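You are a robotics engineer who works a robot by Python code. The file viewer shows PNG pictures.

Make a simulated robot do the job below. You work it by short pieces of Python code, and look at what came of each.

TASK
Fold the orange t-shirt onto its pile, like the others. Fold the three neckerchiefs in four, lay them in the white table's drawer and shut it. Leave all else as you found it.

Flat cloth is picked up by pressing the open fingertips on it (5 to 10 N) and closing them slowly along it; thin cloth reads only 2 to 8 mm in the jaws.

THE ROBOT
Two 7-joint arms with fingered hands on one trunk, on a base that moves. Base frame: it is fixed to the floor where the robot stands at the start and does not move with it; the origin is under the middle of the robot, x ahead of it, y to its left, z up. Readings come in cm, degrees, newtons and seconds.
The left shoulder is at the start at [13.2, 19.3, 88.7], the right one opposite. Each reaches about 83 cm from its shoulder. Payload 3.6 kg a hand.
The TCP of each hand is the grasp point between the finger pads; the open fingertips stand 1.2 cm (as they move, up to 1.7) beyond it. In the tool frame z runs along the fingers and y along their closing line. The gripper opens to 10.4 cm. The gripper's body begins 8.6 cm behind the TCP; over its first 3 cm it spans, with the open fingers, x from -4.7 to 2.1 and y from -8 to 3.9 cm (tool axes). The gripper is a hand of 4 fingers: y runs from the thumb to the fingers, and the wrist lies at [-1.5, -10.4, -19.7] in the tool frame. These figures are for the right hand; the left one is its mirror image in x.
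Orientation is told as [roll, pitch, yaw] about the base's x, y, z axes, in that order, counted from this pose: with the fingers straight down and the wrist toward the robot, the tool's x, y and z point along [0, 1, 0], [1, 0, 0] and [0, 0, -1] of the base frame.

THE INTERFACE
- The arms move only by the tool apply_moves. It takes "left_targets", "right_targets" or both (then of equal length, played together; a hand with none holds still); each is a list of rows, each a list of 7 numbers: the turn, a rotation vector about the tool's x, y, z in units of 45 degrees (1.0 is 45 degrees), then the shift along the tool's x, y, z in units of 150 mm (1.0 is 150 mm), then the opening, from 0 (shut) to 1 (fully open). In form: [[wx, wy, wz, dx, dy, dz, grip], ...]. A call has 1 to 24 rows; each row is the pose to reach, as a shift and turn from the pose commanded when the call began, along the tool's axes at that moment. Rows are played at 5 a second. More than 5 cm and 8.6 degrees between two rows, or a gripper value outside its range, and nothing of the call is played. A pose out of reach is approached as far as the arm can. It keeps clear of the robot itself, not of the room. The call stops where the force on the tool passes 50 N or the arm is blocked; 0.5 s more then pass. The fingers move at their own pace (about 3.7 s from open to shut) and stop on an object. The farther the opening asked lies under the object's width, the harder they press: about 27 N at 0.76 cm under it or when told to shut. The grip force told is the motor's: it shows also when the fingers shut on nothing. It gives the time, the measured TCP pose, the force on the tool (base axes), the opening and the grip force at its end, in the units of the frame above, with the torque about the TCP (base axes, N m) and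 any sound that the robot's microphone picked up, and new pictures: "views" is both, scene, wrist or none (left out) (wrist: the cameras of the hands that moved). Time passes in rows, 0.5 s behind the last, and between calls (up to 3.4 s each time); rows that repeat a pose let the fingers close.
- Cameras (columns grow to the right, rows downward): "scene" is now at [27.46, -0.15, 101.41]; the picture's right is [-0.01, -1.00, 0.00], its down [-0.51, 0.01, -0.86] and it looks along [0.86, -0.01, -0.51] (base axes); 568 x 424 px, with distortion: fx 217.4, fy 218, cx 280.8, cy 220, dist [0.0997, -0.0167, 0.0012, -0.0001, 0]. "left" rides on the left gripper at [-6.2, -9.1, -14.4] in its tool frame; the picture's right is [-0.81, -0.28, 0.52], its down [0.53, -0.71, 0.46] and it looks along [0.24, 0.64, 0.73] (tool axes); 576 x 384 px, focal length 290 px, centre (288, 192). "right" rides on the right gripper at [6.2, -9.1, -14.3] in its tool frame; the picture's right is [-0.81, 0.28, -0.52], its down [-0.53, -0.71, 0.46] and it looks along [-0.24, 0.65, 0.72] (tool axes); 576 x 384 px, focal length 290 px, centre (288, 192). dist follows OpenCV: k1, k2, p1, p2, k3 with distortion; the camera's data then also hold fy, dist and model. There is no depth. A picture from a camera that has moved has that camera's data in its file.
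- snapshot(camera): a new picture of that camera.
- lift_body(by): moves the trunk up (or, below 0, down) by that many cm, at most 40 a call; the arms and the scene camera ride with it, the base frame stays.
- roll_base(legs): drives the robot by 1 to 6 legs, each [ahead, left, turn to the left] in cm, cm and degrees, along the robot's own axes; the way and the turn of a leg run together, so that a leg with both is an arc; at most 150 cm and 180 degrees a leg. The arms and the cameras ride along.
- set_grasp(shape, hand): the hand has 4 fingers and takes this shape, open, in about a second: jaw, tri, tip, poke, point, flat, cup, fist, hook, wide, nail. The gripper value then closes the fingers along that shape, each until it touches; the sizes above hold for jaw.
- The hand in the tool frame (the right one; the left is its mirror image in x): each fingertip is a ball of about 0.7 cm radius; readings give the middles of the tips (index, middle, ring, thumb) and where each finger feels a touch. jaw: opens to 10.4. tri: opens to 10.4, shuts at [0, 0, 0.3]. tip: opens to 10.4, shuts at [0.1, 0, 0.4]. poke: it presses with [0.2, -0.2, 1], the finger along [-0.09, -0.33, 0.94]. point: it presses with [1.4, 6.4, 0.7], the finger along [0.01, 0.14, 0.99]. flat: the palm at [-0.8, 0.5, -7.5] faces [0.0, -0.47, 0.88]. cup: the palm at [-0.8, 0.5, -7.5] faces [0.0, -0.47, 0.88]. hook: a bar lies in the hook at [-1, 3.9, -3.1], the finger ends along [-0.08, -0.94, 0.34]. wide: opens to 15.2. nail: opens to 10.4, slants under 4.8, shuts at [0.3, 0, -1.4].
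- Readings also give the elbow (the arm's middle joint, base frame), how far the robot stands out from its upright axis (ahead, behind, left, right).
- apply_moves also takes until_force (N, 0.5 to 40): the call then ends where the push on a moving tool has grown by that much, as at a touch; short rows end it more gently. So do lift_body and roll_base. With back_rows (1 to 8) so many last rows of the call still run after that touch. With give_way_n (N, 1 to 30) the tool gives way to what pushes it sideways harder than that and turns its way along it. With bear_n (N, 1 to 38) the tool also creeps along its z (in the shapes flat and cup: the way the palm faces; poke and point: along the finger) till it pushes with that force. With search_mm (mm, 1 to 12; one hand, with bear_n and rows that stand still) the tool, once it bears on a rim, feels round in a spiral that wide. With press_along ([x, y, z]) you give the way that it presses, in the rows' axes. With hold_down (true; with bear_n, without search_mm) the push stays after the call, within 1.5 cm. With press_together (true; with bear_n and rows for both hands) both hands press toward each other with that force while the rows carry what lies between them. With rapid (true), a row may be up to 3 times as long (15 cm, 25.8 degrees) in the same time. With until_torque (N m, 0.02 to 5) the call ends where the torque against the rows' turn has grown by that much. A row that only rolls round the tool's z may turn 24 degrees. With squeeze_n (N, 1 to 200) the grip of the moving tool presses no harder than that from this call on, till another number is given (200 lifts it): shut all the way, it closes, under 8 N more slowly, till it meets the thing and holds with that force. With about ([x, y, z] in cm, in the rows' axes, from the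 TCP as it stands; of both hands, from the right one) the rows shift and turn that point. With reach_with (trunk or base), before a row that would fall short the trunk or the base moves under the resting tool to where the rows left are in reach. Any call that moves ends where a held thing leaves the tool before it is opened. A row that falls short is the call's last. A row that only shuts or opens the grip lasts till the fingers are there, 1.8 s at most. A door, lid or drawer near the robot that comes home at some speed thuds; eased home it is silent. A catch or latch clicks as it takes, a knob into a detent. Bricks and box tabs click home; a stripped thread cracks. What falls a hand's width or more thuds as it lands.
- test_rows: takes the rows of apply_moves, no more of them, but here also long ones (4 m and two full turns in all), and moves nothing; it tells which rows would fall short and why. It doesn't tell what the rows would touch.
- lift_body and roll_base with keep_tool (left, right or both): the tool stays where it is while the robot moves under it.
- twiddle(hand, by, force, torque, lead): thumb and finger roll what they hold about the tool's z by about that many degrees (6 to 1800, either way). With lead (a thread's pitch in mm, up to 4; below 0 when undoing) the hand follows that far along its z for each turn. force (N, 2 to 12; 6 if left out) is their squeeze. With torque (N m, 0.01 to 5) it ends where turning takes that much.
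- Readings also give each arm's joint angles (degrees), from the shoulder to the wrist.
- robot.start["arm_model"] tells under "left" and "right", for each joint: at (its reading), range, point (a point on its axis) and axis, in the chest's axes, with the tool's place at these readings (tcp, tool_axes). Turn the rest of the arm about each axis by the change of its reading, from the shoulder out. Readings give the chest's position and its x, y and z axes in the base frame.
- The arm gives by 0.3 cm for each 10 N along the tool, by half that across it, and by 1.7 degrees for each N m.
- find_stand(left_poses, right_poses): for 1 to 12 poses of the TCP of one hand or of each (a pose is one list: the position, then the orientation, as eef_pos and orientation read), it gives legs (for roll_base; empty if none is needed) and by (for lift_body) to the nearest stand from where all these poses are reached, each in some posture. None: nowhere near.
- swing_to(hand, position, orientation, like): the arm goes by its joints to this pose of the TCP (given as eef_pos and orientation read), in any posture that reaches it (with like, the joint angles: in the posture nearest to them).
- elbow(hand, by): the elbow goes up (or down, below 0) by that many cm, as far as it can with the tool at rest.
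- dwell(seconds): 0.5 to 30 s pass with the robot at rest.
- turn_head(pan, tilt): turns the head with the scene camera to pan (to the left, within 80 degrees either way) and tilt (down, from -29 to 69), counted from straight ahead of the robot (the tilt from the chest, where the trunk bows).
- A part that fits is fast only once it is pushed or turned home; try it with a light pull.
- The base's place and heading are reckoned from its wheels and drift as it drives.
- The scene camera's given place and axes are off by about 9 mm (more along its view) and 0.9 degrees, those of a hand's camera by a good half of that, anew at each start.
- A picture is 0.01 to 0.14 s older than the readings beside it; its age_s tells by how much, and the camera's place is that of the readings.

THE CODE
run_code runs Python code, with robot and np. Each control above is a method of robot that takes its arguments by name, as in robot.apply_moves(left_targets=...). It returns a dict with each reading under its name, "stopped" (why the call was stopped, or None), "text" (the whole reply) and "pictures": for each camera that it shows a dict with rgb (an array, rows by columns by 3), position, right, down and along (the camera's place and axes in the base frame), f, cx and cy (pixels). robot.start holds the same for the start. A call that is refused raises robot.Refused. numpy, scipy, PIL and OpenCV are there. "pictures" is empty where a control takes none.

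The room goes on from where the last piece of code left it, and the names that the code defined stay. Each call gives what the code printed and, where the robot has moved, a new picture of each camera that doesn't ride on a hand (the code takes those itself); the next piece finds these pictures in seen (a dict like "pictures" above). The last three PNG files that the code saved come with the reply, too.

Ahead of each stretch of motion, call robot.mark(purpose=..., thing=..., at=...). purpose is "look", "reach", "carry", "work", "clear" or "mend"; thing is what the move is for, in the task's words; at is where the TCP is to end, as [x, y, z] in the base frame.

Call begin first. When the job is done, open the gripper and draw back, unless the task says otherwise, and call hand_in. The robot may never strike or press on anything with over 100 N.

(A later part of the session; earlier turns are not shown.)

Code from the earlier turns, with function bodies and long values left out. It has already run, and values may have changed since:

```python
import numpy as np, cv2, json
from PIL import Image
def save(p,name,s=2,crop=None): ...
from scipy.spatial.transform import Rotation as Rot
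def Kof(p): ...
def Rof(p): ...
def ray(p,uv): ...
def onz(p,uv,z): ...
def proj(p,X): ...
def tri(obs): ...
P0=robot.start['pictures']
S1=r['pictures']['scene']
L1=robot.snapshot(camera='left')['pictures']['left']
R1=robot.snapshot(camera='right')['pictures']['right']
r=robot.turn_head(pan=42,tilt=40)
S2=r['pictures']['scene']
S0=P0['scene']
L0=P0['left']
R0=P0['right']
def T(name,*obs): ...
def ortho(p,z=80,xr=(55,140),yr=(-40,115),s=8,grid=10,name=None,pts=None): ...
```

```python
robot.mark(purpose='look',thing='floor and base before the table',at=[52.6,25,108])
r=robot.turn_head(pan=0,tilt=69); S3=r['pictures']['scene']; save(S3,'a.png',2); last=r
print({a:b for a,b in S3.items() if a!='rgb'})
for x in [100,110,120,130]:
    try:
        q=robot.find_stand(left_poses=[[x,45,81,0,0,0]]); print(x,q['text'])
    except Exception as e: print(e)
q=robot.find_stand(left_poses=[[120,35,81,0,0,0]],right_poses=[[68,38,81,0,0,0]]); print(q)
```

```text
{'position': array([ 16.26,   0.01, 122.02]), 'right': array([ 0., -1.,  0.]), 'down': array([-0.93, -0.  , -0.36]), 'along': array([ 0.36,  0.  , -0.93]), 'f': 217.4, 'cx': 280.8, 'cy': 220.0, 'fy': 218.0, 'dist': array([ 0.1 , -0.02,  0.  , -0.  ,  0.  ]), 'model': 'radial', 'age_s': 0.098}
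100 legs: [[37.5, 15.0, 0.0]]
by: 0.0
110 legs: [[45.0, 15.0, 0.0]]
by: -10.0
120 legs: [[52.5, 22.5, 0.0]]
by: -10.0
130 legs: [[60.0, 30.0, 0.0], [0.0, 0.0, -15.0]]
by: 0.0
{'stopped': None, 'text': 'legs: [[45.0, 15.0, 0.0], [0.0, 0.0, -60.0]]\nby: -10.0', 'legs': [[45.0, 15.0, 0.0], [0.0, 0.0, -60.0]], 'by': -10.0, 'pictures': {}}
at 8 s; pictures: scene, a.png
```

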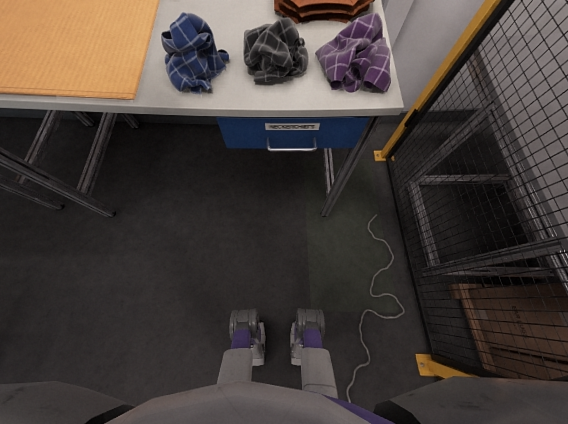

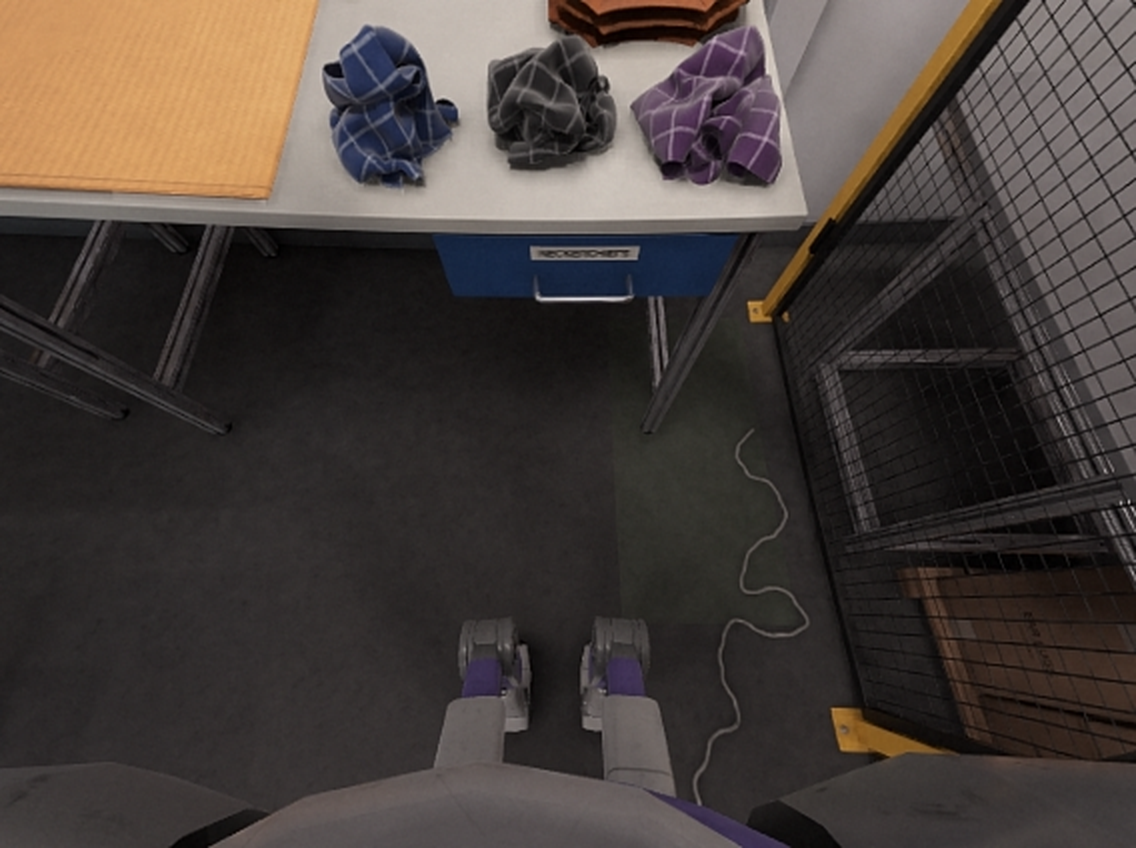

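```python
from scipy.optimize import least_squares
AM=robot.start['arm_model']
R0m=np.array([[0,1,0],[1,0,0],[0,0,-1.]]).T
def ori2R(o): return Rot.from_euler('xyz',o,degrees=True).as_matrix()@R0m
def R2ori(R): return Rot.from_matrix(R@R0m.T).as_euler('xyz',degrees=True)
def rodr(a,t):
    K=np.array([[0,-a[2],a[1]],[a[2],0,-a[0]],[-a[1],a[0],0]]); return np.eye(3)+np.sin(t)*K+(1-np.cos(t))*K@K
AMn={h:dict(at=np.array(AM[h]['at']),rg=np.array(AM[h]['range']),pt=np.array(AM[h]['point']),ax=np.array(AM[h]['axis'])/np.linalg.norm(AM[h]['axis'],axis=1,keepdims=True),tcp=np.array(AM[h]['tcp']),R=Rot.from_matrix(np.array(AM[h]['tool_axes']).T).as_matrix()) for h in AM}
def fk(h,q,full=False):
    m=AMn[h];R=np.eye(3);t=np.zeros(3);P=[];A=[]
    for i in range(7):
        P.append(R@m['pt'][i]+t);A.append(R@m['ax'][i])
        Ri=rodr(m['ax'][i],np.radians(q[i]-m['at'][i]));ti=m['pt'][i]-Ri@m['pt'][i]
        t=R@ti+t;R=R@Ri
    p=R@m['tcp']+t;Rt=R@m['R']
    return (p,Rt,np.array(P),np.array(A)) if full else (p,Rt)
CH=[(90.13,12.23,43.8),(115.1,6.28,30.1)]
def chest(bx,by,hd,cz):
    C=np.array(sorted(CH)); 
    f=lambda k: np.polyval(np.polyfit(C[:,0],C[:,k],min(2,len(C)-1)),cz)
    Rz=rodr([0,0,1],np.radians(hd))
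    return np.array([bx,by,0])+Rz@np.array([f(1),0,cz]), Rz@rodr([0,1,0],np.radians(f(2)))
def ik(h,p,R,ch,q0=None,mg=4,it=60):
    c,Rc=ch;pl=Rc.T@(np.array(p)-c);Rl=Rc.T@R;m=AMn[h]
    q=np.array(m['at'] if q0 is None else q0,float);lo=m['rg'][:,0]+mg;hi=m['rg'][:,1]-mg;mid=(lo+hi)/2
    for k in range(it):
        pp,RR,P,A=fk(h,q,True)
        e=np.r_[pl-pp,20*Rot.from_matrix(Rl@RR.T).as_rotvec()]
        if np.linalg.norm(e)<0.05 and k>3: break
        J=np.r_[np.cross(A,pp-P).T,20*A.T]
        w=np.ones(7)
        for _ in range(3):
            Jw=J*w; Ji=Jw.T@np.linalg.inv(Jw@Jw.T+4*np.eye(6))
            dq=np.degrees(Ji@e)
            bad=((q<=lo+1e-6)&(dq<0))|((q>=hi-1e-6)&(dq>0))
            if not bad.any(): break
            w[bad]=0
        n=np.abs(dq).max()
        if n>15:dq*=15/n
        q=np.clip(q+dq,lo,hi)
    pp,RR,P,A=fk(h,q,True)
    e=np.r_[pl-pp,20*Rot.from_matrix(Rl@RR.T).as_rotvec()]
    return q,np.linalg.norm(e),(P@Rc.T+c)
ch=(np.array(last['chest position']),np.array(last['chest axes']).T)
for h in ['left','right']:
    p,R=fk(h,last[h+'_joint angles']);print(ch[0]+ch[1]@p,R2ori(ch[1]@R),last[h+'_eef_pos'])
# reach map, robot at origin, TCP at z 81
for cz in [100,108,115]:
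  ch=chest(0,0,0,cz)
  for yaw in [0,-45,-90,45]:
    print('cz',cz,'yaw',yaw)
    for y in [50,35,20,0,-20]:
        q=None;s=''
        for x in range(10,90,4):
            q1,e,P=ik('left',[x,y,81],ori2R([0,0,yaw]),ch,None)
            s+='#' if e<0.3 else '.'
        print('   y',y,s)
```

```text
[ 52.57  24.98 108.04] [-0.12  0.01  0.02] [52.6, 24.96, 108.03]
[ 52.33 -25.1  109.23] [0.02 0.02 0.04] [52.34, -25.11, 109.28]
cz 100 yaw 0
   y 50 ....############....
   y 35 ........##########..
   y 20 ..........#########.
   y 0 ........##########..
   y -20 .......########.....
cz 100 yaw -45
   y 50 ..############......
   y 35 .....###########....
   y 20 ........#########...
   y 0 ........#########...
   y -20 ....###########.....
cz 100 yaw -90
   y 50 ############........
   y 35 ..############......
   y 20 ......#########.....
   y 0 ......##########....
   y -20 .#############......
cz 100 yaw 45
   y 50 .....############...
   y 35 .........#########..
   y 20 .........#########..
   y 0 .......##########...
   y -20 ....................
cz 108 yaw 0
   y 50 ...#############....
   y 35 ........#########...
   y 20 .........#########..
   y 0 .......##########...
   y -20 ......########......
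cz 108 yaw -45
   y 50 #############.......
   y 35 ...#############....
   y 20 ........#########...
   y 0 ........#########...
   y -20 ...############.....
cz 108 yaw -90
   y 50 ###########.........
   y 35 ##############......
   y 20 ......#########.....
   y 0 ......#########.....
   y -20 #############.......
cz 108 yaw 45
   y 50 ....############....
   y 35 ........#########...
   y 20 .........#########..
   y 0 .......#########....
   y -20 ....................
cz 115 yaw 0
   y 50 .##############.....
   y 35 ......###########...
   y 20 ........#########...
   y 0 ......###########...
   y -20 .....########.......
cz 115 yaw -45
   y 50 #############.......
   y 35 ###############.....
   y 20 .......#########....
   y 0 ......##########....
   y -20 .#############......
cz 115 yaw -90
   y 50 ##########..........
   y 35 #############.......
   y 20 ....##########......
   y 0 .....#########......
   y -20 #############.......
cz 115 yaw 45
   y 50 ################....
   y 35 .......##########...
   y 20 .......##########...
   y 0 ......#########.....
   y -20 ....................
at 8 s; pictures: none, as the robot has not moved
```

```python
import time,itertools
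def segd(a,b,c,d):
    t=np.linspace(0,1,7)[:,None];A=a+(b-a)*t;B=c+(d-c)*t
    return np.linalg.norm(A[:,None]-B[None],axis=2).min()
def caps(h,P,p,R):
    sx=-1 if h=='left' else 1
    cam=np.array(p)+R@np.array([6.2*sx,-9.1,-14.3])
    return [(P[1],P[3],5.5),(P[3],P[5],6.5),(P[5],P[6],5.5),(P[6],np.array(p)+R@np.array([-sx,-1,-8]),5),(np.array(p)+R@np.array([-sx,0,-8]),np.array(p),3.5),(cam,cam,3)]
def clear_body(cs,ch):
    c,Rc=ch;body=[(c+Rc@np.array([0,4,-3.]),c+Rc@np.array([0,4,-35.]),12),(c+Rc@np.array([0,-4,-3.]),c+Rc@np.array([0,-4,-35.]),12),(c+Rc@np.array([0,0,12.]),c+Rc@np.array([0,0,18.]),10)]
    return min(segd(a,b,c_,d)-r-s for a,b,r in cs[1:] for c_,d,s in body)
def clear_arms(c1,c2): return min(segd(a,b,c,d)-r-s for a,b,r in c1 for c,d,s in c2)
def Ryp(yaw,pitch=0,roll=0): return ori2R([roll,pitch,yaw])
def evalpath(h,path,ch):
    q=None;out=[];
    for p,R in path:
        q,e,P=ik(h,p,R,ch,q,it=30)
        if e>0.4: return None
        cs=caps(h,P,p,R);out.append((q,cs,clear_body(cs,ch)))
    return out
t0=time.time();res=[]
for bx in [42,47]:
 for cz in [104,112]:
  for by in [66,72,78,84]:
   for hd in [-20,-35,-50,-65,-80]:
    ch=chest(bx,by,hd,cz)
    F={};N={}
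    for yaw in [-30,-55,-80]:
        o=evalpath('left',[([115,26,81],Ryp(yaw)),([115,46,94],Ryp(yaw)),([115,67,83],Ryp(yaw))],ch)
        if o:F[yaw]=o
    if not F: continue
    for yaw in [-90,-45,0,45]:
        o=evalpath('right',[([67,37.5,81],Ryp(yaw)),([67,46,88],Ryp(yaw)),([67,55,83],Ryp(yaw))],ch)
        if o:N[yaw]=o
    for a,b in itertools.product(F,N):
        cl=min(min(x[2],y[2],clear_arms(x[1],y[1])) for x,y in zip(F[a],N[b]))
        res.append((round(cl,1),bx,by,hd,cz,a,b))
res.sort(reverse=True);print(time.time()-t0,len(res));print(*res[:25],sep='\n')
```

```text
6.347163438796997 134
(np.float64(10.5), 42, 78, -80, 112, -30, 45)
(np.float64(9.7), 47, 84, -80, 104, -30, 45)
(np.float64(9.7), 47, 84, -80, 104, -55, 45)
(np.float64(9.4), 47, 78, -65, 112, -30, 45)
(np.float64(9.1), 47, 78, -80, 112, -30, 45)
(np.float64(9.1), 47, 78, -80, 112, -55, 45)
(np.float64(9.1), 47, 78, -80, 112, -80, 45)
(np.float64(6.6), 42, 72, -65, 112, -30, 45)
(np.float64(6.6), 42, 72, -65, 112, -55, 45)
(np.float64(6.2), 42, 78, -80, 104, -30, 45)
(np.float64(6.2), 42, 78, -80, 104, -55, 45)
(np.float64(6.0), 42, 72, -80, 112, -30, 45)
(np.float64(6.0), 42, 72, -80, 112, -55, 45)
(np.float64(5.2), 47, 72, -65, 112, -30, 45)
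(np.float64(5.2), 47, 72, -65, 112, -55, 45)
(np.float64(5.2), 47, 72, -65, 112, -80, 45)
(np.float64(4.7), 47, 78, -65, 104, -30, 45)
(np.float64(4.7), 47, 78, -65, 104, -55, 45)
(np.float64(4.7), 47, 78, -65, 104, -80, 45)
(np.float64(4.6), 47, 78, -80, 104, -30, 45)
(np.float64(4.6), 47, 78, -80, 104, -55, 45)
(np.float64(4.6), 47, 78, -80, 104, -80, 45)
(np.float64(4.6), 42, 78, -80, 112, -30, 0)
(np.float64(4.3), 47, 72, -80, 112, -30, 45)
(np.float64(4.3), 47, 72, -80, 112, -55, 45)
at 8 s; pictures: none, as the robot has not moved
```

```python
V={'S0':(S0,'scene',2.5),'S1':(S1,'scene',2.5),'S2':(S2,'scene',2.5),'S3':(S3,'scene',2),'L0':(L0,'left',1.5),'L1':(L1,'left',2),'R0':(R0,'right',1.5),'R1':(R1,'right',2)}
PT={'hemR':dict(S0=(192,544),S1=(385,548),S2=(767,547),L1=(611,551),S3=(270,199)),
'hemL':dict(S2=(541,427),L1=(215,766)),
'slR':dict(S0=(547,373),S1=(573,342),S2=(1017,431),L1=(571,153)),
'slRl':dict(S1=(511,377),S2=(932,446),L1=(544,247)),
'tFR':dict(S0=(1108,548),S1=(968,559),R1=(491,546),S3=(807,215)),
'dBL':dict(S0=(500,696),L0=(602,290),S1=(573,634),S2=(873,707),L1=(865,509),S3=(454,296)),
'dBR':dict(S0=(962,689),R0=(353,337),S1=(877,632),R1=(369,545),S3=(712,295),S2=(1337,1004)),
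'lTL':dict(S0=(641,600),L0=(769,88),S1=(665,583),S2=(1008,726),L1=(1008,387),R1=(64,334),S3=(530,246)),
'lTR':dict(S0=(827,599),R0=(240,177),S1=(790,583),S2=(1201,836),R1=(258,438),S3=(640,246)),
'pur':dict(S0=(783,455),S1=(770,456),S2=(1248,658),L1=(1004,102),R1=(382,253),S3=(631,104)),
'foot':dict(S0=(873,1000),S1=(821,800),S3=(647,430),R0=(245,455),R1=(303,630)),
'cable':dict(S0=(1088,996),S1=(965,798),S3=(753,430),R1=(451,695)),
'pBR':dict(S0=(841,325),S1=(835,288),R1=(647,118)),
'pBL':dict(S0=(684,326),S1=(693,289),S2=(1217,416)),
'footL':dict(S1=(237,815),S2=(575,670),S3=(226,430))}
CAL={c:np.zeros(6) for c in ['scene','left','right']}
def fix(p,cam,cal=None):
    c=(cal or CAL)[cam];R=Rof(p);q=dict(p)
    q['position']=np.array(p['position'])+R.T@c[3:]
    R2=Rot.from_rotvec(np.radians(c[:3])).as_matrix().T@R
    q['right'],q['down'],q['along']=R2;return q
names=list(PT)
uvof=lambda v,uv:(np.array(uv)+0.5)/V[v][2]-0.5
X0=np.array([tri([(V[v][0],uvof(v,uv)) for v,uv in PT[n].items()])[0] for n in names])
def unpack(x): return {c:x[6*i:6*i+6] for i,c in enumerate(['scene','left','right'])},x[18],x[19:].reshape(-1,3)
def resid(x):
    cal,zt,X=unpack(x);F={v:fix(V[v][0],V[v][1],cal) for v in V};r=[]
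    for n,Xn in zip(names,X):
        for v,uv in PT[n].items(): r+=list((proj(F[v],Xn)-uvof(v,uv))/0.6)
        if n in['hemR','hemL','slR','slRl']: r.append((Xn[2]-zt-0.3)/0.15)
        if n=='tFR': r.append((Xn[2]-zt)/0.15)
        if n in['foot','cable','footL']: r.append((Xn[2]-0.5)/0.7)
    r+=list(cal['scene']/[.6,.6,.6,.6,.6,.9])+list(cal['left']/.4)+list(cal['right']/.4)
    return np.array(r)
s=least_squares(resid,np.r_[np.zeros(18),80,X0.ravel()],loss='soft_l1')
CAL,ZT,X=unpack(s.x);print(CAL,ZT,np.sqrt(np.mean(s.fun**2)))
for n,x in zip(names,X):print(n,x)
cov=np.linalg.inv(s.jac.T@s.jac);print(np.sqrt(np.diag(cov))[:19])
a=ortho(fix(S1,'scene'),ZT+.3,xr=(55,140));b=ortho(fix(L1,'left'),ZT+.3,xr=(55,140));c=ortho(fix(S2,'scene'),ZT+.3,xr=(55,140))
Image.fromarray(((a/3.+b/3.+c/3.)).astype(np.uint8)).save('a.png')
```

```text
{'scene': array([-0.28,  0.37,  0.04,  0.66,  0.52, -0.64]), 'left': array([-0.43,  0.09, -0.43, -0.11, -0.45, -0.03]), 'right': array([ 0.17, -0.26, -0.21, -0.34,  0.31, -0.19])} 79.89990472668833 0.6016285687950386
hemR [63.55 35.08 80.15]
hemL [63.76 84.08 80.19]
slR [116.25  21.97  80.22]
slRl [102.78  30.41  80.19]
tFR [ 61.85 -31.36  79.96]
dBL [62.22 16.12 65.17]
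dBR [ 62.3  -24.56  65.47]
lTL [62.26  3.3  75.21]
lTR [ 62.35 -11.73  75.17]
pur [ 81.39 -10.55  80.35]
foot [ 65.27 -27.33   0.4 ]
cable [ 66.13 -58.56   0.67]
pBR [126.8  -26.46  85.58]
pBL [126.69   0.28  85.64]
footL [65.46 95.22  0.49]
[0.13 0.11 0.09 0.18 0.26 0.13 0.2  0.14 0.17 0.21 0.24 0.19 0.15 0.18 0.18 0.24 0.21 0.22 0.28]
at 8 s; pictures: a.png
```

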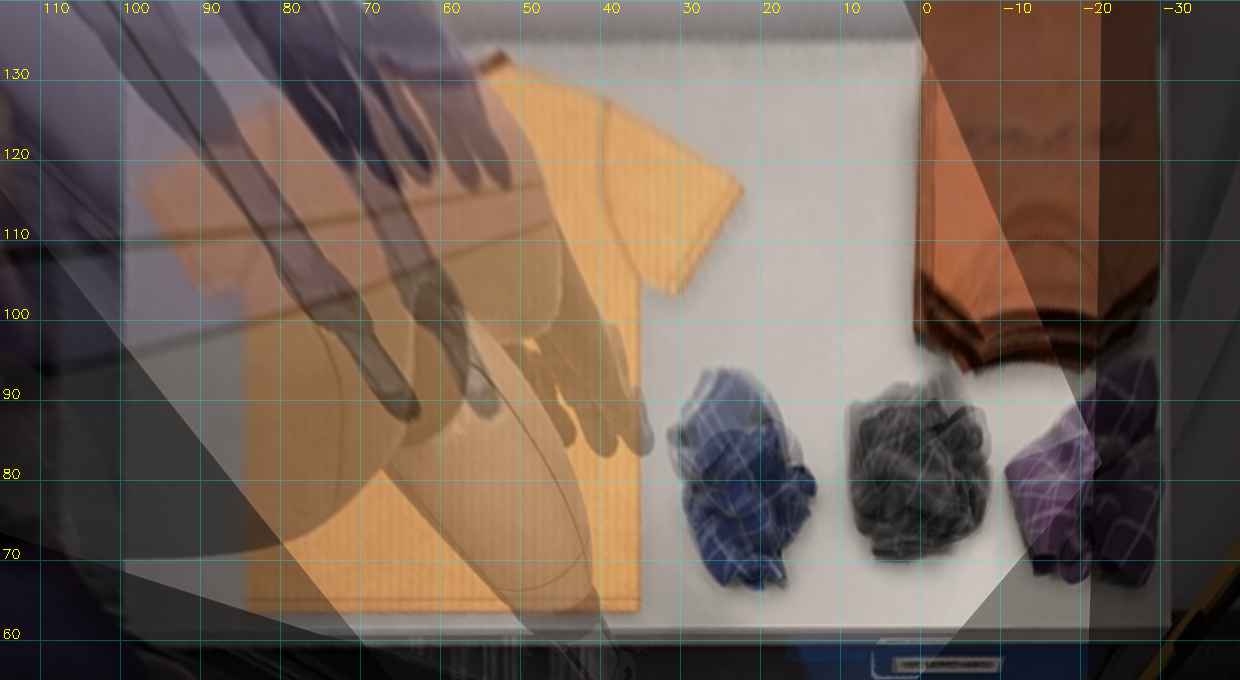

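```python
def tiltx(R,deg): return rodr([1,0,0],np.radians(deg))@R   # +deg: fingers point toward +y
def evalpath(h,path,ch,seeds=[None]):
    best=None
    for q in seeds:
        out=[]
        for p,R in path:
            q,e,P=ik(h,p,R,ch,q,it=40)
            if e>0.4: out=None;break
            cs=caps(h,P,p,R);out.append((q,cs,clear_body(cs,ch)))
        if out and (best is None or min(o[2] for o in out)>min(o[2] for o in best)): best=out
    return best
t0=time.time();res=[]
for bx in [42,46]:
 for cz in [108,115]:
  for by in [70,74,78,82,86]:
   for hd in [-50,-60,-70,-80,-90]:
    ch=chest(bx,by,hd,cz)
    F={};N={}
    for y0,y1 in [(-32,-70),(-55,-90),(-75,-90)]:
        o=evalpath('left',[([115,25,81],Ryp(y0)),([115,46,95],tiltx(Ryp((y0+y1)/2),-15)),([115,68,84],tiltx(Ryp(y1),-30))],ch)
        if o:F[y0]=o
    if not F: continue
    for y0,y1 in [(-90,-90),(0,0),(30,0),(45,45),(70,90),(90,90)]:
        o=evalpath('right',[([66,37,81],Ryp(y0)),([66,46,88],tiltx(Ryp((y0+y1)/2),-15)),([66,55,84],tiltx(Ryp(y1),-30))],ch)
        if o:N[y0]=o
    for a,b in itertools.product(F,N):
        cl=min(min(x[2],y[2],clear_arms(x[1],y[1])) for x,y in zip(F[a],N[b]))
        res.append((round(float(cl),1),bx,by,hd,cz,a,b))
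res.sort(reverse=True);print(time.time()-t0,len(res))
for b in [-90,0,30,45,70,90]: print(*[x for x in res if x[-1]==b][:6],sep='\n');print()
```

```text
8.05130386352539 255


(-0.4, 46, 82, -90, 115, -32, 0)
(-3.2, 46, 78, -80, 115, -32, 0)
(-3.2, 46, 78, -80, 115, -55, 0)
(-3.7, 46, 78, -90, 115, -32, 0)
(-3.7, 46, 78, -90, 115, -55, 0)
(-4.3, 46, 82, -80, 108, -32, 0)

(-0.4, 46, 82, -90, 115, -32, 30)
(-3.2, 46, 78, -80, 115, -32, 30)
(-3.2, 46, 78, -80, 115, -55, 30)
(-3.8, 46, 78, -90, 115, -32, 30)
(-3.8, 46, 78, -90, 115, -55, 30)
(-4.3, 46, 82, -80, 108, -32, 30)

(4.5, 46, 82, -90, 115, -32, 45)
(2.3, 46, 82, -80, 108, -32, 45)
(2.3, 46, 82, -80, 108, -55, 45)
(2.1, 46, 82, -90, 108, -32, 45)
(2.1, 46, 82, -90, 108, -55, 45)
(1.5, 46, 78, -80, 115, -32, 45)

(6.8, 46, 82, -80, 108, -32, 70)
(6.8, 46, 82, -80, 108, -55, 70)
(6.6, 46, 78, -80, 115, -32, 70)
(6.6, 46, 78, -80, 115, -55, 70)
(4.8, 46, 78, -70, 108, -32, 70)
(4.8, 46, 78, -70, 108, -55, 70)

(6.8, 46, 82, -80, 108, -32, 90)
(6.8, 46, 82, -80, 108, -55, 90)
(6.6, 46, 78, -80, 115, -32, 90)
(6.6, 46, 78, -80, 115, -55, 90)
(4.9, 46, 78, -70, 108, -32, 90)
(4.9, 46, 78, -70, 108, -55, 90)
at 8 s; pictures: none, as the robot has not moved
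```

```python
def evalpath2(h,path,chs,q=None):
    out=[]
    for (p,R),ch in zip(path,chs):
        q,e,P=ik(h,p,R,ch,q,it=40,mg=3)
        if e>0.4: return None
        cs=caps(h,P,p,R);out.append((q,cs,clear_body(cs,ch)))
    return out
t0=time.time();res=[]
for hd in [-30,-40,-50,-60,-70,-80]:
 bx=round(min(49,59+3*np.cos(np.radians(hd))-20*abs(np.sin(np.radians(hd)))),1)
 for cz in [103,109,115]:
  for by in [62,66,70,74,78,82]:
   for dy in [0,12]:
    chs=[chest(bx,by,hd,cz),chest(bx,by,hd,cz),chest(bx,by+dy,hd,cz),chest(bx,by+dy,hd,cz)]
    F={};N={}
    for y0,y1 in [(-32,-70),(-55,-90)]:
        o=evalpath2('left',[([114,25,81],Ryp(y0)),([114,40,94],tiltx(Ryp((y0+y1)/2),-10)),([114,52,94],tiltx(Ryp((y0+y1)/2),-10)),([114,68,84],tiltx(Ryp(y1),-25))],chs)
        if o:F[y0]=o
    if not F: continue
    for y0,y1 in [(-90,-90),(-45,-45),(0,0),(45,45),(70,90),(90,90)]:
        o=evalpath2('right',[([66,37,81],Ryp(y0)),([66,40,87],tiltx(Ryp((y0+y1)/2),-10)),([66,52,87],tiltx(Ryp((y0+y1)/2),-10)),([66,55,84],tiltx(Ryp(y1),-25))],chs)
        if o:N[y0]=o
    for a,b in itertools.product(F,N):
        cl=min(min(x[2],y[2],clear_arms(x[1],y[1])) for x,y in zip(F[a],N[b]))
        res.append((round(float(cl),1),float(bx),by,hd,cz,dy,a,b))
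res.sort(reverse=True);print(time.time()-t0,len(res))
for dy in [0,12]:
  for b in [-90,-45,0,45,70,90]: print(*[x for x in res if x[-1]==b and x[5]==dy][:3],sep='\n');print()
```

```text
16.5194730758667 463


(-3.7, 39.8, 74, -80, 115, 0, -32, -45)

(-2.0, 39.8, 74, -80, 115, 0, -32, 0)
(-4.2, 39.8, 78, -80, 103, 0, -32, 0)
(-4.2, 39.8, 78, -80, 103, 0, -55, 0)

(3.4, 39.8, 74, -80, 115, 0, -32, 45)
(1.1, 39.8, 78, -80, 103, 0, -32, 45)
(1.1, 39.8, 78, -80, 103, 0, -55, 45)

(6.6, 41.2, 74, -70, 109, 0, -32, 70)
(6.6, 41.2, 74, -70, 109, 0, -55, 70)
(6.0, 43.2, 74, -60, 109, 0, -32, 70)

(6.6, 41.2, 74, -70, 109, 0, -32, 90)
(6.6, 41.2, 74, -70, 109, 0, -55, 90)
(6.0, 43.2, 74, -60, 109, 0, -32, 90)

(1.4, 43.2, 74, -60, 109, 12, -32, -90)
(-0.1, 41.2, 78, -70, 103, 12, -32, -90)
(-2.4, 43.2, 74, -60, 103, 12, -32, -90)

(3.8, 39.8, 74, -80, 115, 12, -32, -45)
(1.2, 39.8, 70, -80, 115, 12, -32, -45)
(1.2, 39.8, 70, -80, 115, 12, -55, -45)

(6.4, 39.8, 74, -80, 115, 12, -32, 0)
(3.5, 39.8, 78, -80, 103, 12, -32, 0)
(3.5, 39.8, 78, -80, 103, 12, -55, 0)

(12.1, 39.8, 74, -80, 115, 12, -32, 45)
(9.3, 39.8, 74, -80, 109, 12, -32, 45)
(9.3, 39.8, 74, -80, 109, 12, -55, 45)

(13.9, 43.2, 70, -60, 115, 12, -55, 70)
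(13.6, 41.2, 70, -70, 115, 12, -32, 70)
(13.4, 39.8, 74, -80, 115, 12, -32, 70)

(13.9, 43.2, 70, -60, 115, 12, -55, 90)
(13.6, 41.2, 70, -70, 115, 12, -32, 90)
(12.3, 41.2, 74, -70, 109, 12, -32, 90)
at 8 s; pictures: none, as the robot has not moved
```

```python
from scipy.interpolate import PchipInterpolator
from scipy.spatial.transform import Slerp
ST=dict(last); GR={'left':1.0,'right':1.0}
def upd(r):
    for k,v in r.items():
        if k not in('pictures',): ST[k]=v
    return r
def pose(h): return np.array(ST[h+'_eef_pos'],float),ori2R(ST[h+'_orientation'])
def torow(p0,R0,p,R,g):
    return [*(Rot.from_matrix(R0.T@R).as_rotvec(degrees=True)/45),*(R0.T@(np.array(p)-p0)/15),float(np.clip(g,0,1))]
def asR(o): 
    o=np.array(o,float); return o if o.shape==(3,3) else ori2R(o)
def curve(h,wps,start=None):
    p0,R0=start or pose(h);P=[p0];Rs=[R0];G=[GR[h]]
    for w in wps:
        P.append(np.array(w[0],float) if w[0] is not None else P[-1]);Rs.append(asR(w[1]) if len(w)>1 and w[1] is not None else Rs[-1]);G.append(w[2] if len(w)>2 and w[2] is not None else G[-1])
    return np.array(P),Rs,np.array(G)
def plan(left=None,right=None,v=4.0,w=7.5,ease=True,starts=None):
    W={h:x for h,x in(('left',left),('right',right)) if x};n=len(next(iter(W.values())))
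    assert all(len(x)==n for x in W.values())
    C={h:curve(h,x,(starts or {}).get(h)) for h,x in W.items()}
    d=np.full(n,1e-3)
    for P,Rs,G in C.values():
        d=np.maximum(d,np.linalg.norm(np.diff(P,axis=0),axis=1)/v)
        d=np.maximum(d,[Rot.from_matrix(a.T@b).magnitude()*57.3/w for a,b in zip(Rs,Rs[1:])])
    t=np.r_[0,np.cumsum(d)];tt=np.linspace(0,t[-1],400);D={}
    cost=np.full(399,1e-6)
    for h,(P,Rs,G) in C.items():
        f=PchipInterpolator(t,P) if n>1 else (lambda x,P=P:P[0]+np.outer(x/t[-1],P[1]-P[0]))
        sl=Slerp(t,Rot.from_matrix(np.array(Rs)));D[h]=(f,sl,G)
        rr=sl(tt);cost=np.maximum(cost,np.maximum(np.linalg.norm(np.diff(f(tt),axis=0),axis=1)/v,(rr[:-1].inv()*rr[1:]).magnitude()*57.3/w))
    s=np.r_[0,np.cumsum(cost)];L=s[-1]
    if ease and L>2.5:
        N=int(np.ceil(L+1));st=np.ones(N);st[0]=st[-1]=0.5
    else: st=np.ones(max(1,int(np.ceil(L))))
    ts=np.clip(np.interp(np.cumsum(st)/st.sum()*L,s,tt),0,t[-1])
    return {h:list(zip(f(ts),sl(ts).as_matrix(),np.interp(ts,t,G))) for h,(f,sl,G) in D.items()}
def brief(r=None):
    r=r or ST
    print('t',r.get('t'),'stop:',r.get('stopped'),'base',r.get('robot x, y, heading'),'chest',r.get('chest position'))
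    for h in['left','right']:
        print(' ',h[0],r[h+'_eef_pos'],r[h+'_orientation'],'F',r[h+'_force'],'w',r[h+'_width'],r[h+'_finger_force'],'q',r[h+'_joint angles'])
    known=('t:','left_','right_','trunk travel','robot x','stands out','chest ','head pan')
    for l in r.get('text','').split('\n'):
        if l and (not l.startswith(known) or 'touch' in l or 'mean' in l): print('   >',l)
def play(D,hold=0,quiet=False,**kw):
    D={h:list(x)+[x[-1]]*hold for h,x in D.items()};n=len(next(iter(D.values())));k=int(np.ceil(n/24));sz=int(np.ceil(n/k));i=0
    while i<n:
        a={}
        for h,x in D.items():
            p0,R0=pose(h);a[h+'_targets']=[torow(p0,R0,*y) for y in x[i:i+sz]]
        r=upd(robot.apply_moves(**a,**kw))
        for h,x in D.items(): GR[h]=float(x[min(i+sz,n)-1][2])
        i+=sz
        err=max(np.linalg.norm(pose(h)[0]-x[min(i,n)-1][0]) for h,x in D.items())
        if r['stopped'] or (err>1.5 and i<n): print('!! ended early; err',err);break
    if not quiet: brief(r)
    return r
def go(left=None,right=None,v=4.0,w=7.5,ease=True,**kw): return play(plan(left,right,v,w,ease),**kw)
def test(left=None,right=None,virt=None):
    a={}
    for h,W in(('left',left),('right',right)):
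        if not W: continue
        p0,R0=pose(h);P,Rs,G=curve(h,W);rows=[]
        for p,R in zip(P[1:],Rs[1:]):
            if virt is not None:
                b=ST['robot x, y, heading'];Rz=rodr([0,0,1],np.radians(b[2]-virt[2]))
                p=Rz@(p-np.array([virt[0],virt[1],0]))+np.array([b[0],b[1],virt[3] if len(virt)>3 else 0]);R=Rz@R
            rows.append(torow(p0,R0,p,R,GR[h]))
        a[h+'_targets']=rows
    r=robot.test_rows(**a);print(r['text']);return r
def pic(cam): return fix(robot.snapshot(camera=cam)['pictures'][cam],cam)
Lw=[([100,45,100],Ryp(-55)),([114,25,88],Ryp(-55)),([114,25,81],Ryp(-55)),([114,30,90],Ryp(-60)),([114,46,95],tiltx(Ryp(-72),-12)),([114,68,84],tiltx(Ryp(-90),-25))]
Rw=[([62,32,100],Ryp(10)),([66,37,88],Ryp(80)),([66,37,81],Ryp(80)),([66,39,86],Ryp(80)),([66,46,88],tiltx(Ryp(85),-12)),([66,55,84],tiltx(Ryp(90),-25))]
for virt in [(43,74,-60,0),(43,74,-60,5),(43,72,-60,3),(45,72,-50,3)]:
    print(virt);test(Lw,Rw,virt)
o=evalpath2('right',Rw,[chest(43,74,-60,110)]*6);print(*[x[0] for x in o],sep='\n')
o=evalpath2('left',Lw,[chest(43,74,-60,110)]*6);print(*[x[0] for x in o],sep='\n')
```

```text
(43, 74, -60, 0)
left hand would fall short: row 2, 3, 4 (row 2: the arm is stretched; short by 2.4 cm and 0.0 degrees; another posture of the arm reaches the last pose; with reach_with the robot looks for a place from which the rows are in reach)
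left fingertips at the last pose, as now bent (base frame): [[44.6, 55.4, 86.2], [45.5, 56.9, 86.1], [46.3, 58.3, 86.5], [35.7, 61.3, 81.3]]
right fingertips at the last pose, as now bent (base frame): [[22.7, 12.5, 81.1], [23.6, 14.0, 81.0], [24.3, 15.6, 81.3], [32.2, 7.8, 86.2]]
(43, 74, -60, 5)
left hand would fall short: row 2, 3, 4 (row 2: the arm is stretched; short by 2.1 cm and 0.0 degrees; another posture of the arm reaches the last pose; with reach_with the robot looks for a place from which the rows are in reach)
left fingertips at the last pose, as now bent (base frame): [[44.6, 55.4, 91.2], [45.5, 56.8, 91.1], [46.3, 58.3, 91.5], [35.7, 61.3, 86.3]]
right fingertips at the last pose, as now bent (base frame): [[22.7, 12.5, 86.1], [23.6, 14.0, 86.0], [24.3, 15.6, 86.3], [32.2, 7.8, 91.2]]
(43, 72, -60, 3)
left hand would fall short: row 2, 3 (row 2: the arm is stretched; short by 0.7 cm and 0.0 degrees; another posture of the arm reaches the last pose; with reach_with the robot looks for a place from which the rows are in reach)
left fingertips at the last pose, as now bent (base frame): [[42.8, 56.4, 89.2], [43.8, 57.8, 89.1], [44.5, 59.3, 89.5], [33.9, 62.3, 84.3]]
right fingertips at the last pose, as now bent (base frame): [[21.0, 13.5, 84.1], [21.8, 15.0, 84.0], [22.5, 16.6, 84.3], [30.5, 8.8, 89.2]]
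(45, 72, -50, 3)
left hand would fall short: row 2, 3, 4 (row 2: the arm is stretched; short by 2.3 cm and 0.0 degrees; another posture of the arm reaches the last pose; with reach_with the robot looks for a place from which the rows are in reach)
left fingertips at the last pose, as now bent (base frame): [[50.7, 46.5, 89.2], [51.9, 47.7, 89.1], [52.8, 49.0, 89.5], [42.9, 53.8, 84.3]]
right fingertips at the last pose, as now bent (base frame): [[21.7, 8.1, 84.1], [22.8, 9.4, 84.0], [23.8, 10.8, 84.3], [30.2, 1.8, 89.2]]
[115.19  43.4  -59.15 116.85  94.66 -78.32   3.18]
[104.97  21.62 -67.42  92.01 108.97 -93.92 -68.93]
[ 98.66  21.86 -71.    89.9  103.29 -89.56 -74.79]
[102.39  21.51 -68.66  95.42 106.64 -91.19 -67.07]
[108.07  14.78 -73.51 109.7   99.64 -90.17 -51.05]
[109.9   -1.11 -86.07 116.07  86.72 -89.39 -33.56]
Traceback (most recent call last):
  File "code12", line 79, in <module>
    o=evalpath2('left',Lw,[chest(43,74,-60,110)]*6);print(*[x[0] for x in o],sep='\n')
                                                                          ^
TypeError: 'NoneType' object is not iterable
at 8 s; pictures: scene
```

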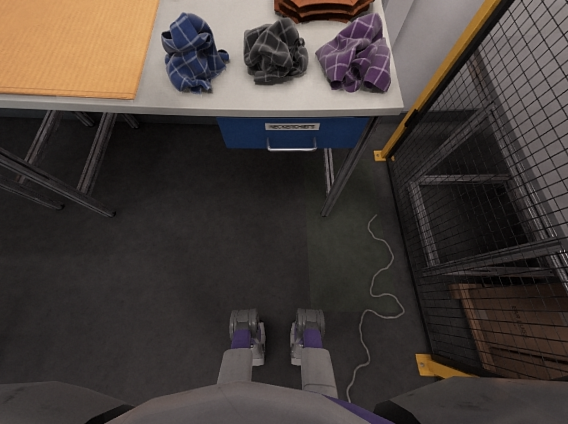

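```python
def test2(l,r,virt):
    import io,contextlib
    with contextlib.redirect_stdout(io.StringIO()): q=test(l,r,virt)
    print(virt,[x for x in q['text'].split('\n') if 'fingertips' not in x])
for virt in [(43,70,-60,5),(43,68,-60,5),(43,66,-60,5),(42,69,-65,5),(42,67,-65,5),(44,66,-55,5),(44,64,-55,5),(41,68,-70,5)]:
    test2(Lw,Rw,virt)
    chs=[chest(*virt[:3],109)]*6
    o=evalpath2('right',Rw,chs);o2=evalpath2('left',Lw,chs)
    print('   ',o and [round(x[2],1) for x in o], o and o[-1][0], o2 and o2[2][0])
```

```text
(43, 70, -60, 5) ['every row is in reach']
    [np.float64(7.6), np.float64(18.6), np.float64(20.7), np.float64(18.2), np.float64(9.0), np.float64(3.2)] [112.39  -7.51 -86.84 116.61  87.54 -88.24 -26.45] [105.59  36.12 -57.43  38.08  62.29 -54.58   3.02]
(43, 68, -60, 5) ['every row is in reach']
    [np.float64(5.9), np.float64(17.2), np.float64(20.0), np.float64(16.9), np.float64(7.8), np.float64(1.8)] [112.84 -10.71 -87.71 116.27  87.28 -87.4  -23.54] [102.91  41.5  -57.42  46.83  62.3  -55.76   6.52]
(43, 66, -60, 5) ['every row is in reach']
    [np.float64(4.1), np.float64(15.8), np.float64(19.0), np.float64(15.5), np.float64(6.7), np.float64(0.4)] [113.29 -14.01 -88.52 115.66  87.03 -86.57 -20.79] [100.5   46.1  -56.94  53.65  62.58 -56.47   8.81]
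(42, 69, -65, 5) ['every row is in reach']
    [np.float64(6.3), np.float64(17.6), np.float64(19.6), np.float64(17.4), np.float64(9.3), np.float64(2.9)] [113.47 -14.82 -88.08 110.51  88.5  -87.16 -30.07] [101.67  46.97 -55.79  45.39  64.43 -55.04   4.37]
(42, 67, -65, 5) ['every row is in reach']
    [np.float64(4.6), np.float64(16.5), np.float64(18.9), np.float64(16.2), np.float64(8.2), np.float64(1.6)] [113.89 -17.84 -88.84 110.19  88.34 -86.3  -27.34] [ 99.58  51.9  -56.82  52.25  65.82 -55.05   7.06]
(44, 66, -55, 5) ['every row is in reach']
    [np.float64(4.9), np.float64(15.6), np.float64(19.2), np.float64(15.1), np.float64(5.8), np.float64(-0.0)] [112.5   -8.8  -87.85 121.31  85.88 -87.29 -15.49] [102.96  38.09 -58.8   50.96  60.62 -56.79   9.23]
(44, 64, -55, 5) ['every row is in reach']
    [np.float64(3.1), np.float64(14.0), np.float64(17.8), np.float64(13.6), np.float64(4.6), np.float64(-1.3)] [113.01 -12.4  -88.7  120.29  85.59 -86.47 -12.82] [101.    42.53 -58.59  57.24  61.01 -57.42  11.17]
(41, 68, -70, 5) ['every row is in reach']
    None None [ 98.5   57.33 -56.64  49.88  69.58 -53.53   4.47]
at 8 s; pictures: scene
```

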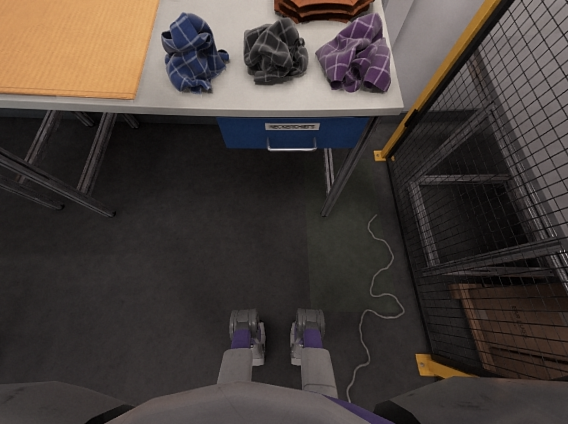

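```python
def leg_to(x,y,hd,frm=None):
    b=frm if frm is not None else ST['robot x, y, heading'];th=np.radians((hd-b[2]+180)%360-180)
    d=rodr([0,0,1],np.radians(-b[2]))[:2,:2]@np.array([x-b[0],y-b[1]])
    if abs(th)>1e-3:
        Vm=np.array([[np.sin(th),-(1-np.cos(th))],[1-np.cos(th),np.sin(th)]])/th;d=np.linalg.solve(Vm,d)
    return [float(d[0]),float(d[1]),float(np.degrees(th))]
robot.mark(purpose='reach',thing='orange t-shirt',at=[114,25,81])
upd(robot.turn_head(pan=20,tilt=42))
r=upd(robot.roll_base(legs=[leg_to(22,64,0)]));brief(r);S4=fix(r['pictures']['scene'],'scene');save(S4,'a.png',2.5)
L4=pic('left');R4=pic('right');save(L4,'left.png',1.5);save(R4,'right.png',1.5)
```

```text
t 15.4 stop: None base [23.22, 64.28, 0.2] chest [29.11, 64.28, 115.1]
  l [75.79, 89.33, 108.02] [-0.1, 0.0, 0.1] F [0.1, -0.1, 0.3] w 10.37 0.1 q [98.1, 51.5, -33.0, 113.4, 61.3, -105.8, 40.4]
  r [75.75, 39.33, 109.29] [0.1, 0.0, 0.1] F [0.1, -0.3, -0.1] w 10.37 0.2 q [101.2, 52.0, -34.4, 112.6, 63.1, -106.3, 40.6]
at 15 s; pictures: scene, a.png, left.png, right.png
```

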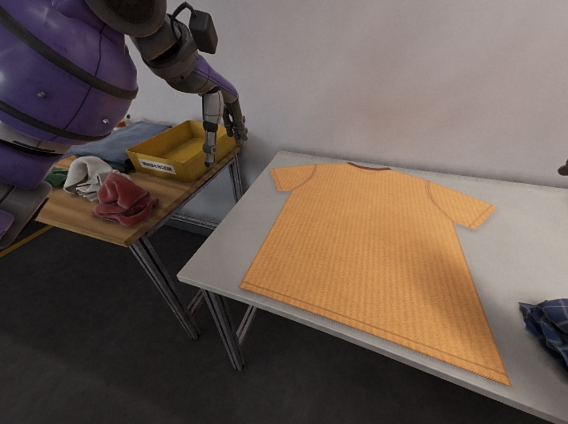

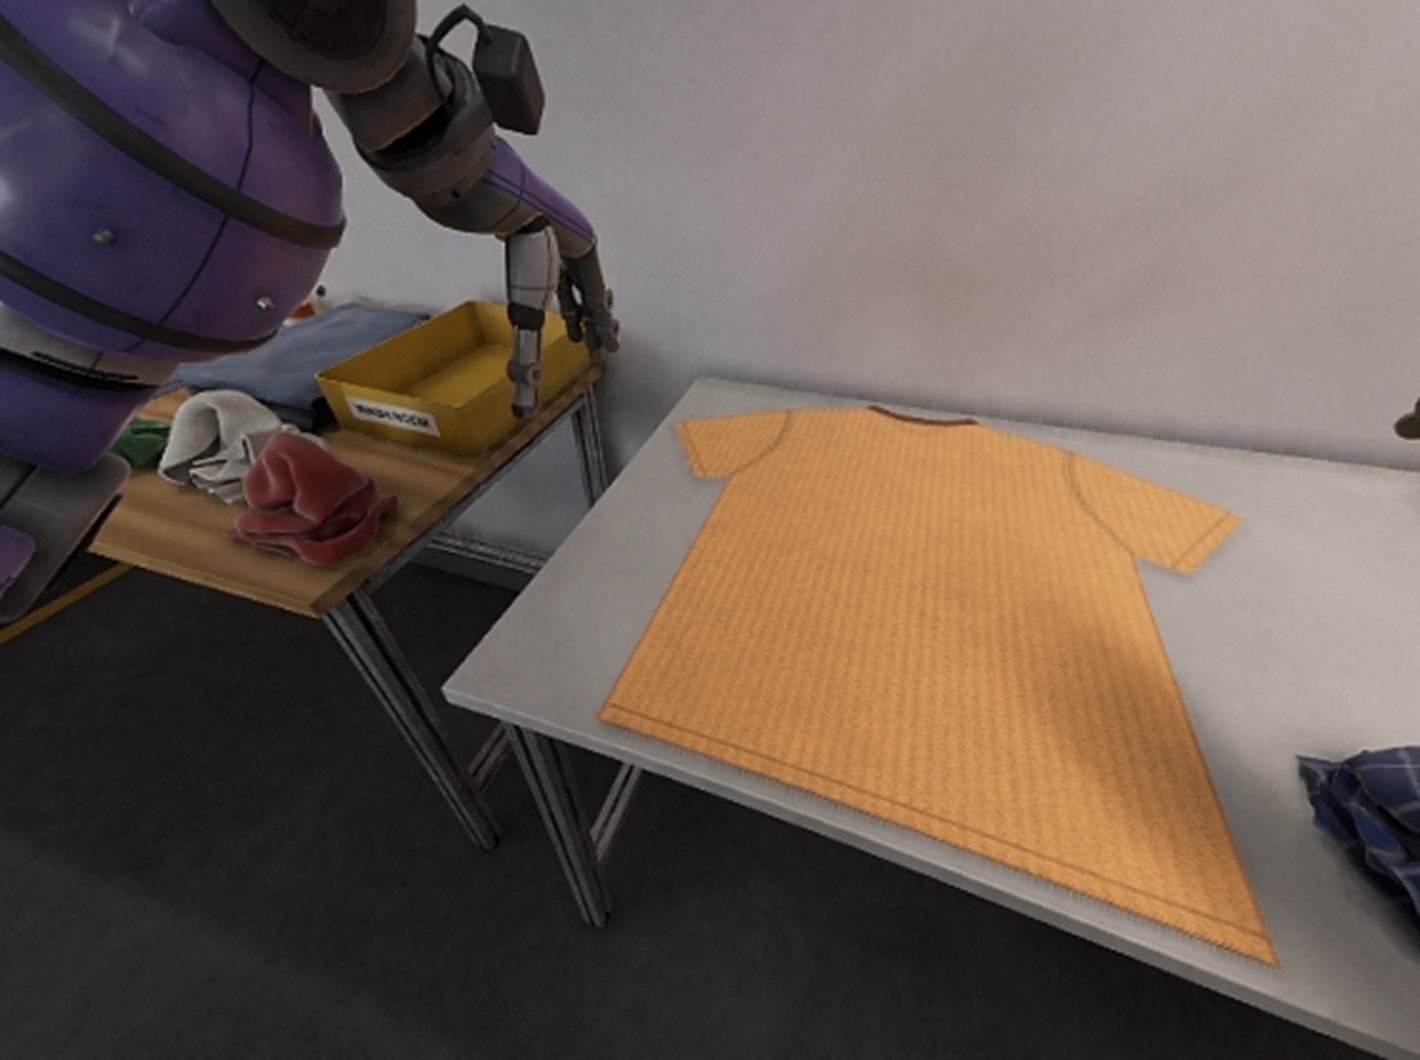

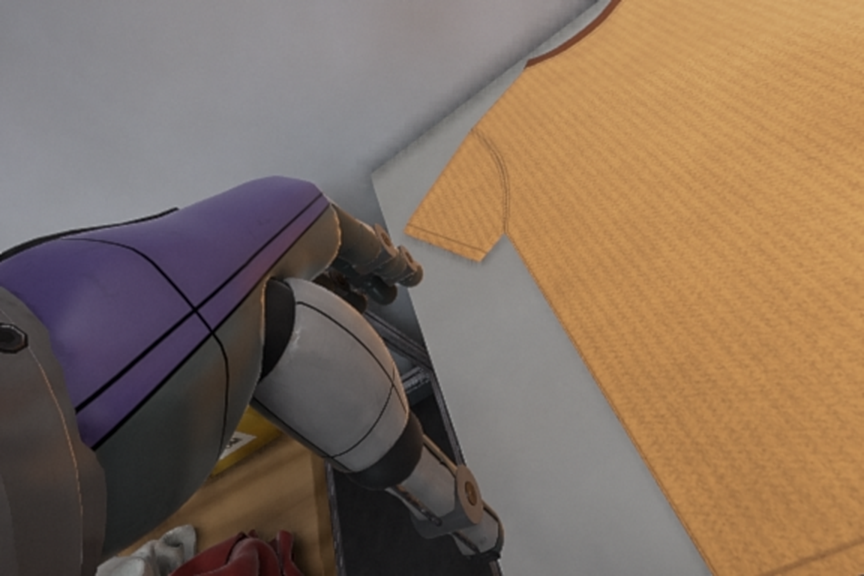

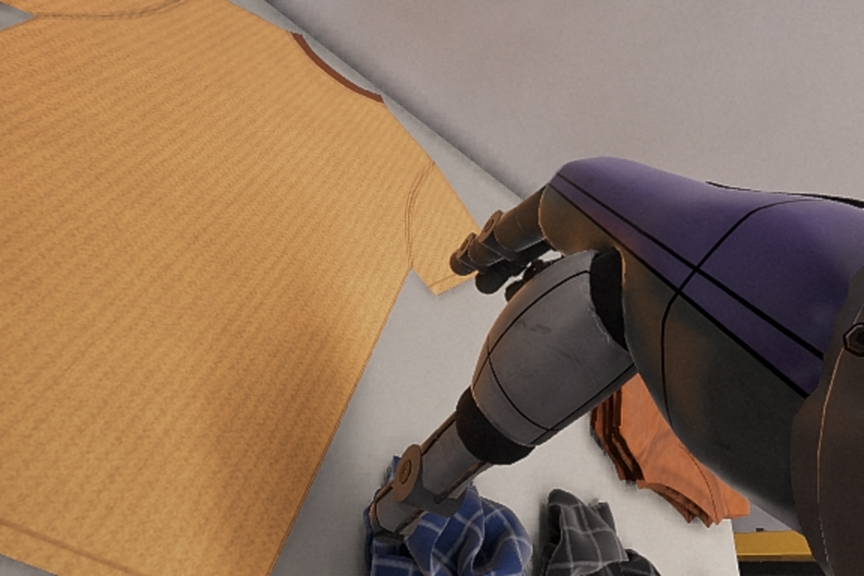

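```python
ZT=79.95
a=ortho(S4,ZT+.3,xr=(55,140),yr=(10,110),s=10,name='a.png')
for n,p,uv,s in [('hemR',S4,(1279,967),2.5),('hemL',S4,(598,716),2.5),('slR',S4,(1244,519),2.5),('slL',S4,(676,422),2.5),('slL',L4,(404,234),1.5),('tFL',S4,(441,687),2.5),('tBL',S4,(697,377),2.5),('tBL',L4,(371,175),1.5)]:
    print(n,onz(p,(np.array(uv)+.5)/s-.5,ZT+(0 if n[0]=='t' else .3)))
```

```text
hemR [64.39 35.33 80.25]
hemL [64.25 84.84 80.25]
slR [117.53  22.36  80.25]
slL [117.31  98.47  80.25]
slL [116.36  98.47  80.25]
tFL [ 62.3  100.57  79.95]
tBL [134.95 101.25  79.95]
tBL [135.37 100.78  79.95]
at 15 s; pictures: a.png
```

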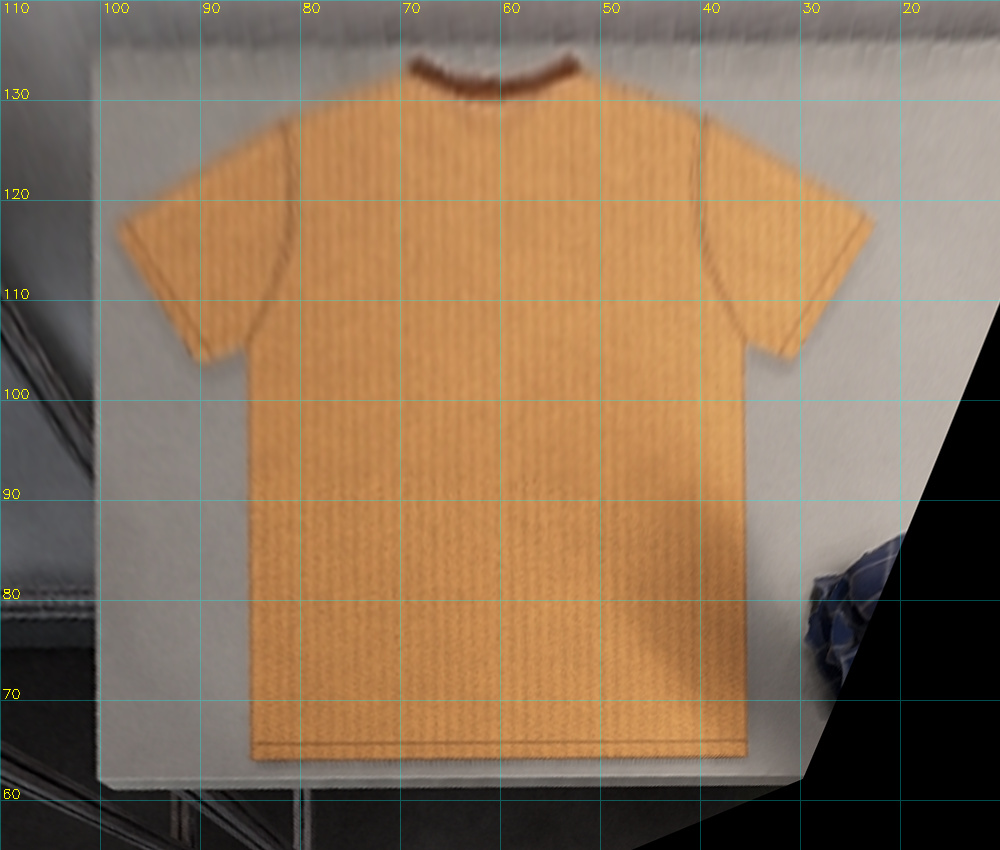

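```python
print(leg_to(42.5,69,-60))
r=upd(robot.roll_base(legs=[leg_to(42.5,69,-60)]));brief(r)
if not r['stopped']:
    r=upd(robot.lift_body(by=-6));brief(r)
    print(r['chest axes'],r['stands out'])
S5=pic('scene');L5=pic('left');R5=pic('right')
ortho(S5,ZT+.3,xr=(55,140),yr=(0,100),s=10,name='a.png');ortho(L5,ZT+.3,xr=(55,140),yr=(0,100),s=10,name='b.png');save(R5,'right.png',1.5)
```

```text
[15.043382668465876, 14.353786752929581, -60.20000000000001]
t 18.6 stop: None base [42.76, 68.89, -60.3] chest [45.46, 63.81, 115.1]
  l [90.3, 35.59, 108.03] [-0.1, 0.0, -60.3] F [-0.1, 0.0, 0.2] w 10.37 0.0 q [98.2, 51.5, -33.0, 113.4, 61.3, -105.8, 40.4]
  r [46.81, 10.92, 109.28] [0.1, 0.0, -60.3] F [0.6, 0.1, -0.4] w 10.37 0.0 q [101.2, 52.0, -34.4, 112.6, 63.1, -106.3, 40.6]
t 19.9 stop: None base [42.78, 68.89, -60.3] chest [45.97, 62.96, 109.5]
  l [90.28, 35.55, 102.09] [-0.1, -0.1, -60.3] F [-0.1, 0.3, 0.2] w 10.37 0.1 q [95.4, 46.3, -23.3, 115.7, 56.5, -112.6, 37.5]
  r [46.8, 10.98, 103.36] [0.1, 0.2, -60.4] F [0.3, -0.2, -0.3] w 10.37 0.0 q [98.0, 46.5, -23.9, 114.8, 58.0, -113.9, 37.7]
[[0.4137, -0.7238, -0.5522], [0.8682, 0.4963, 0.0], [0.274, -0.4794, 0.8337]] [60.0, 28.0, 49.0, 49.0]
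at 20 s; pictures: scene, a.png, b.png, right.png
```

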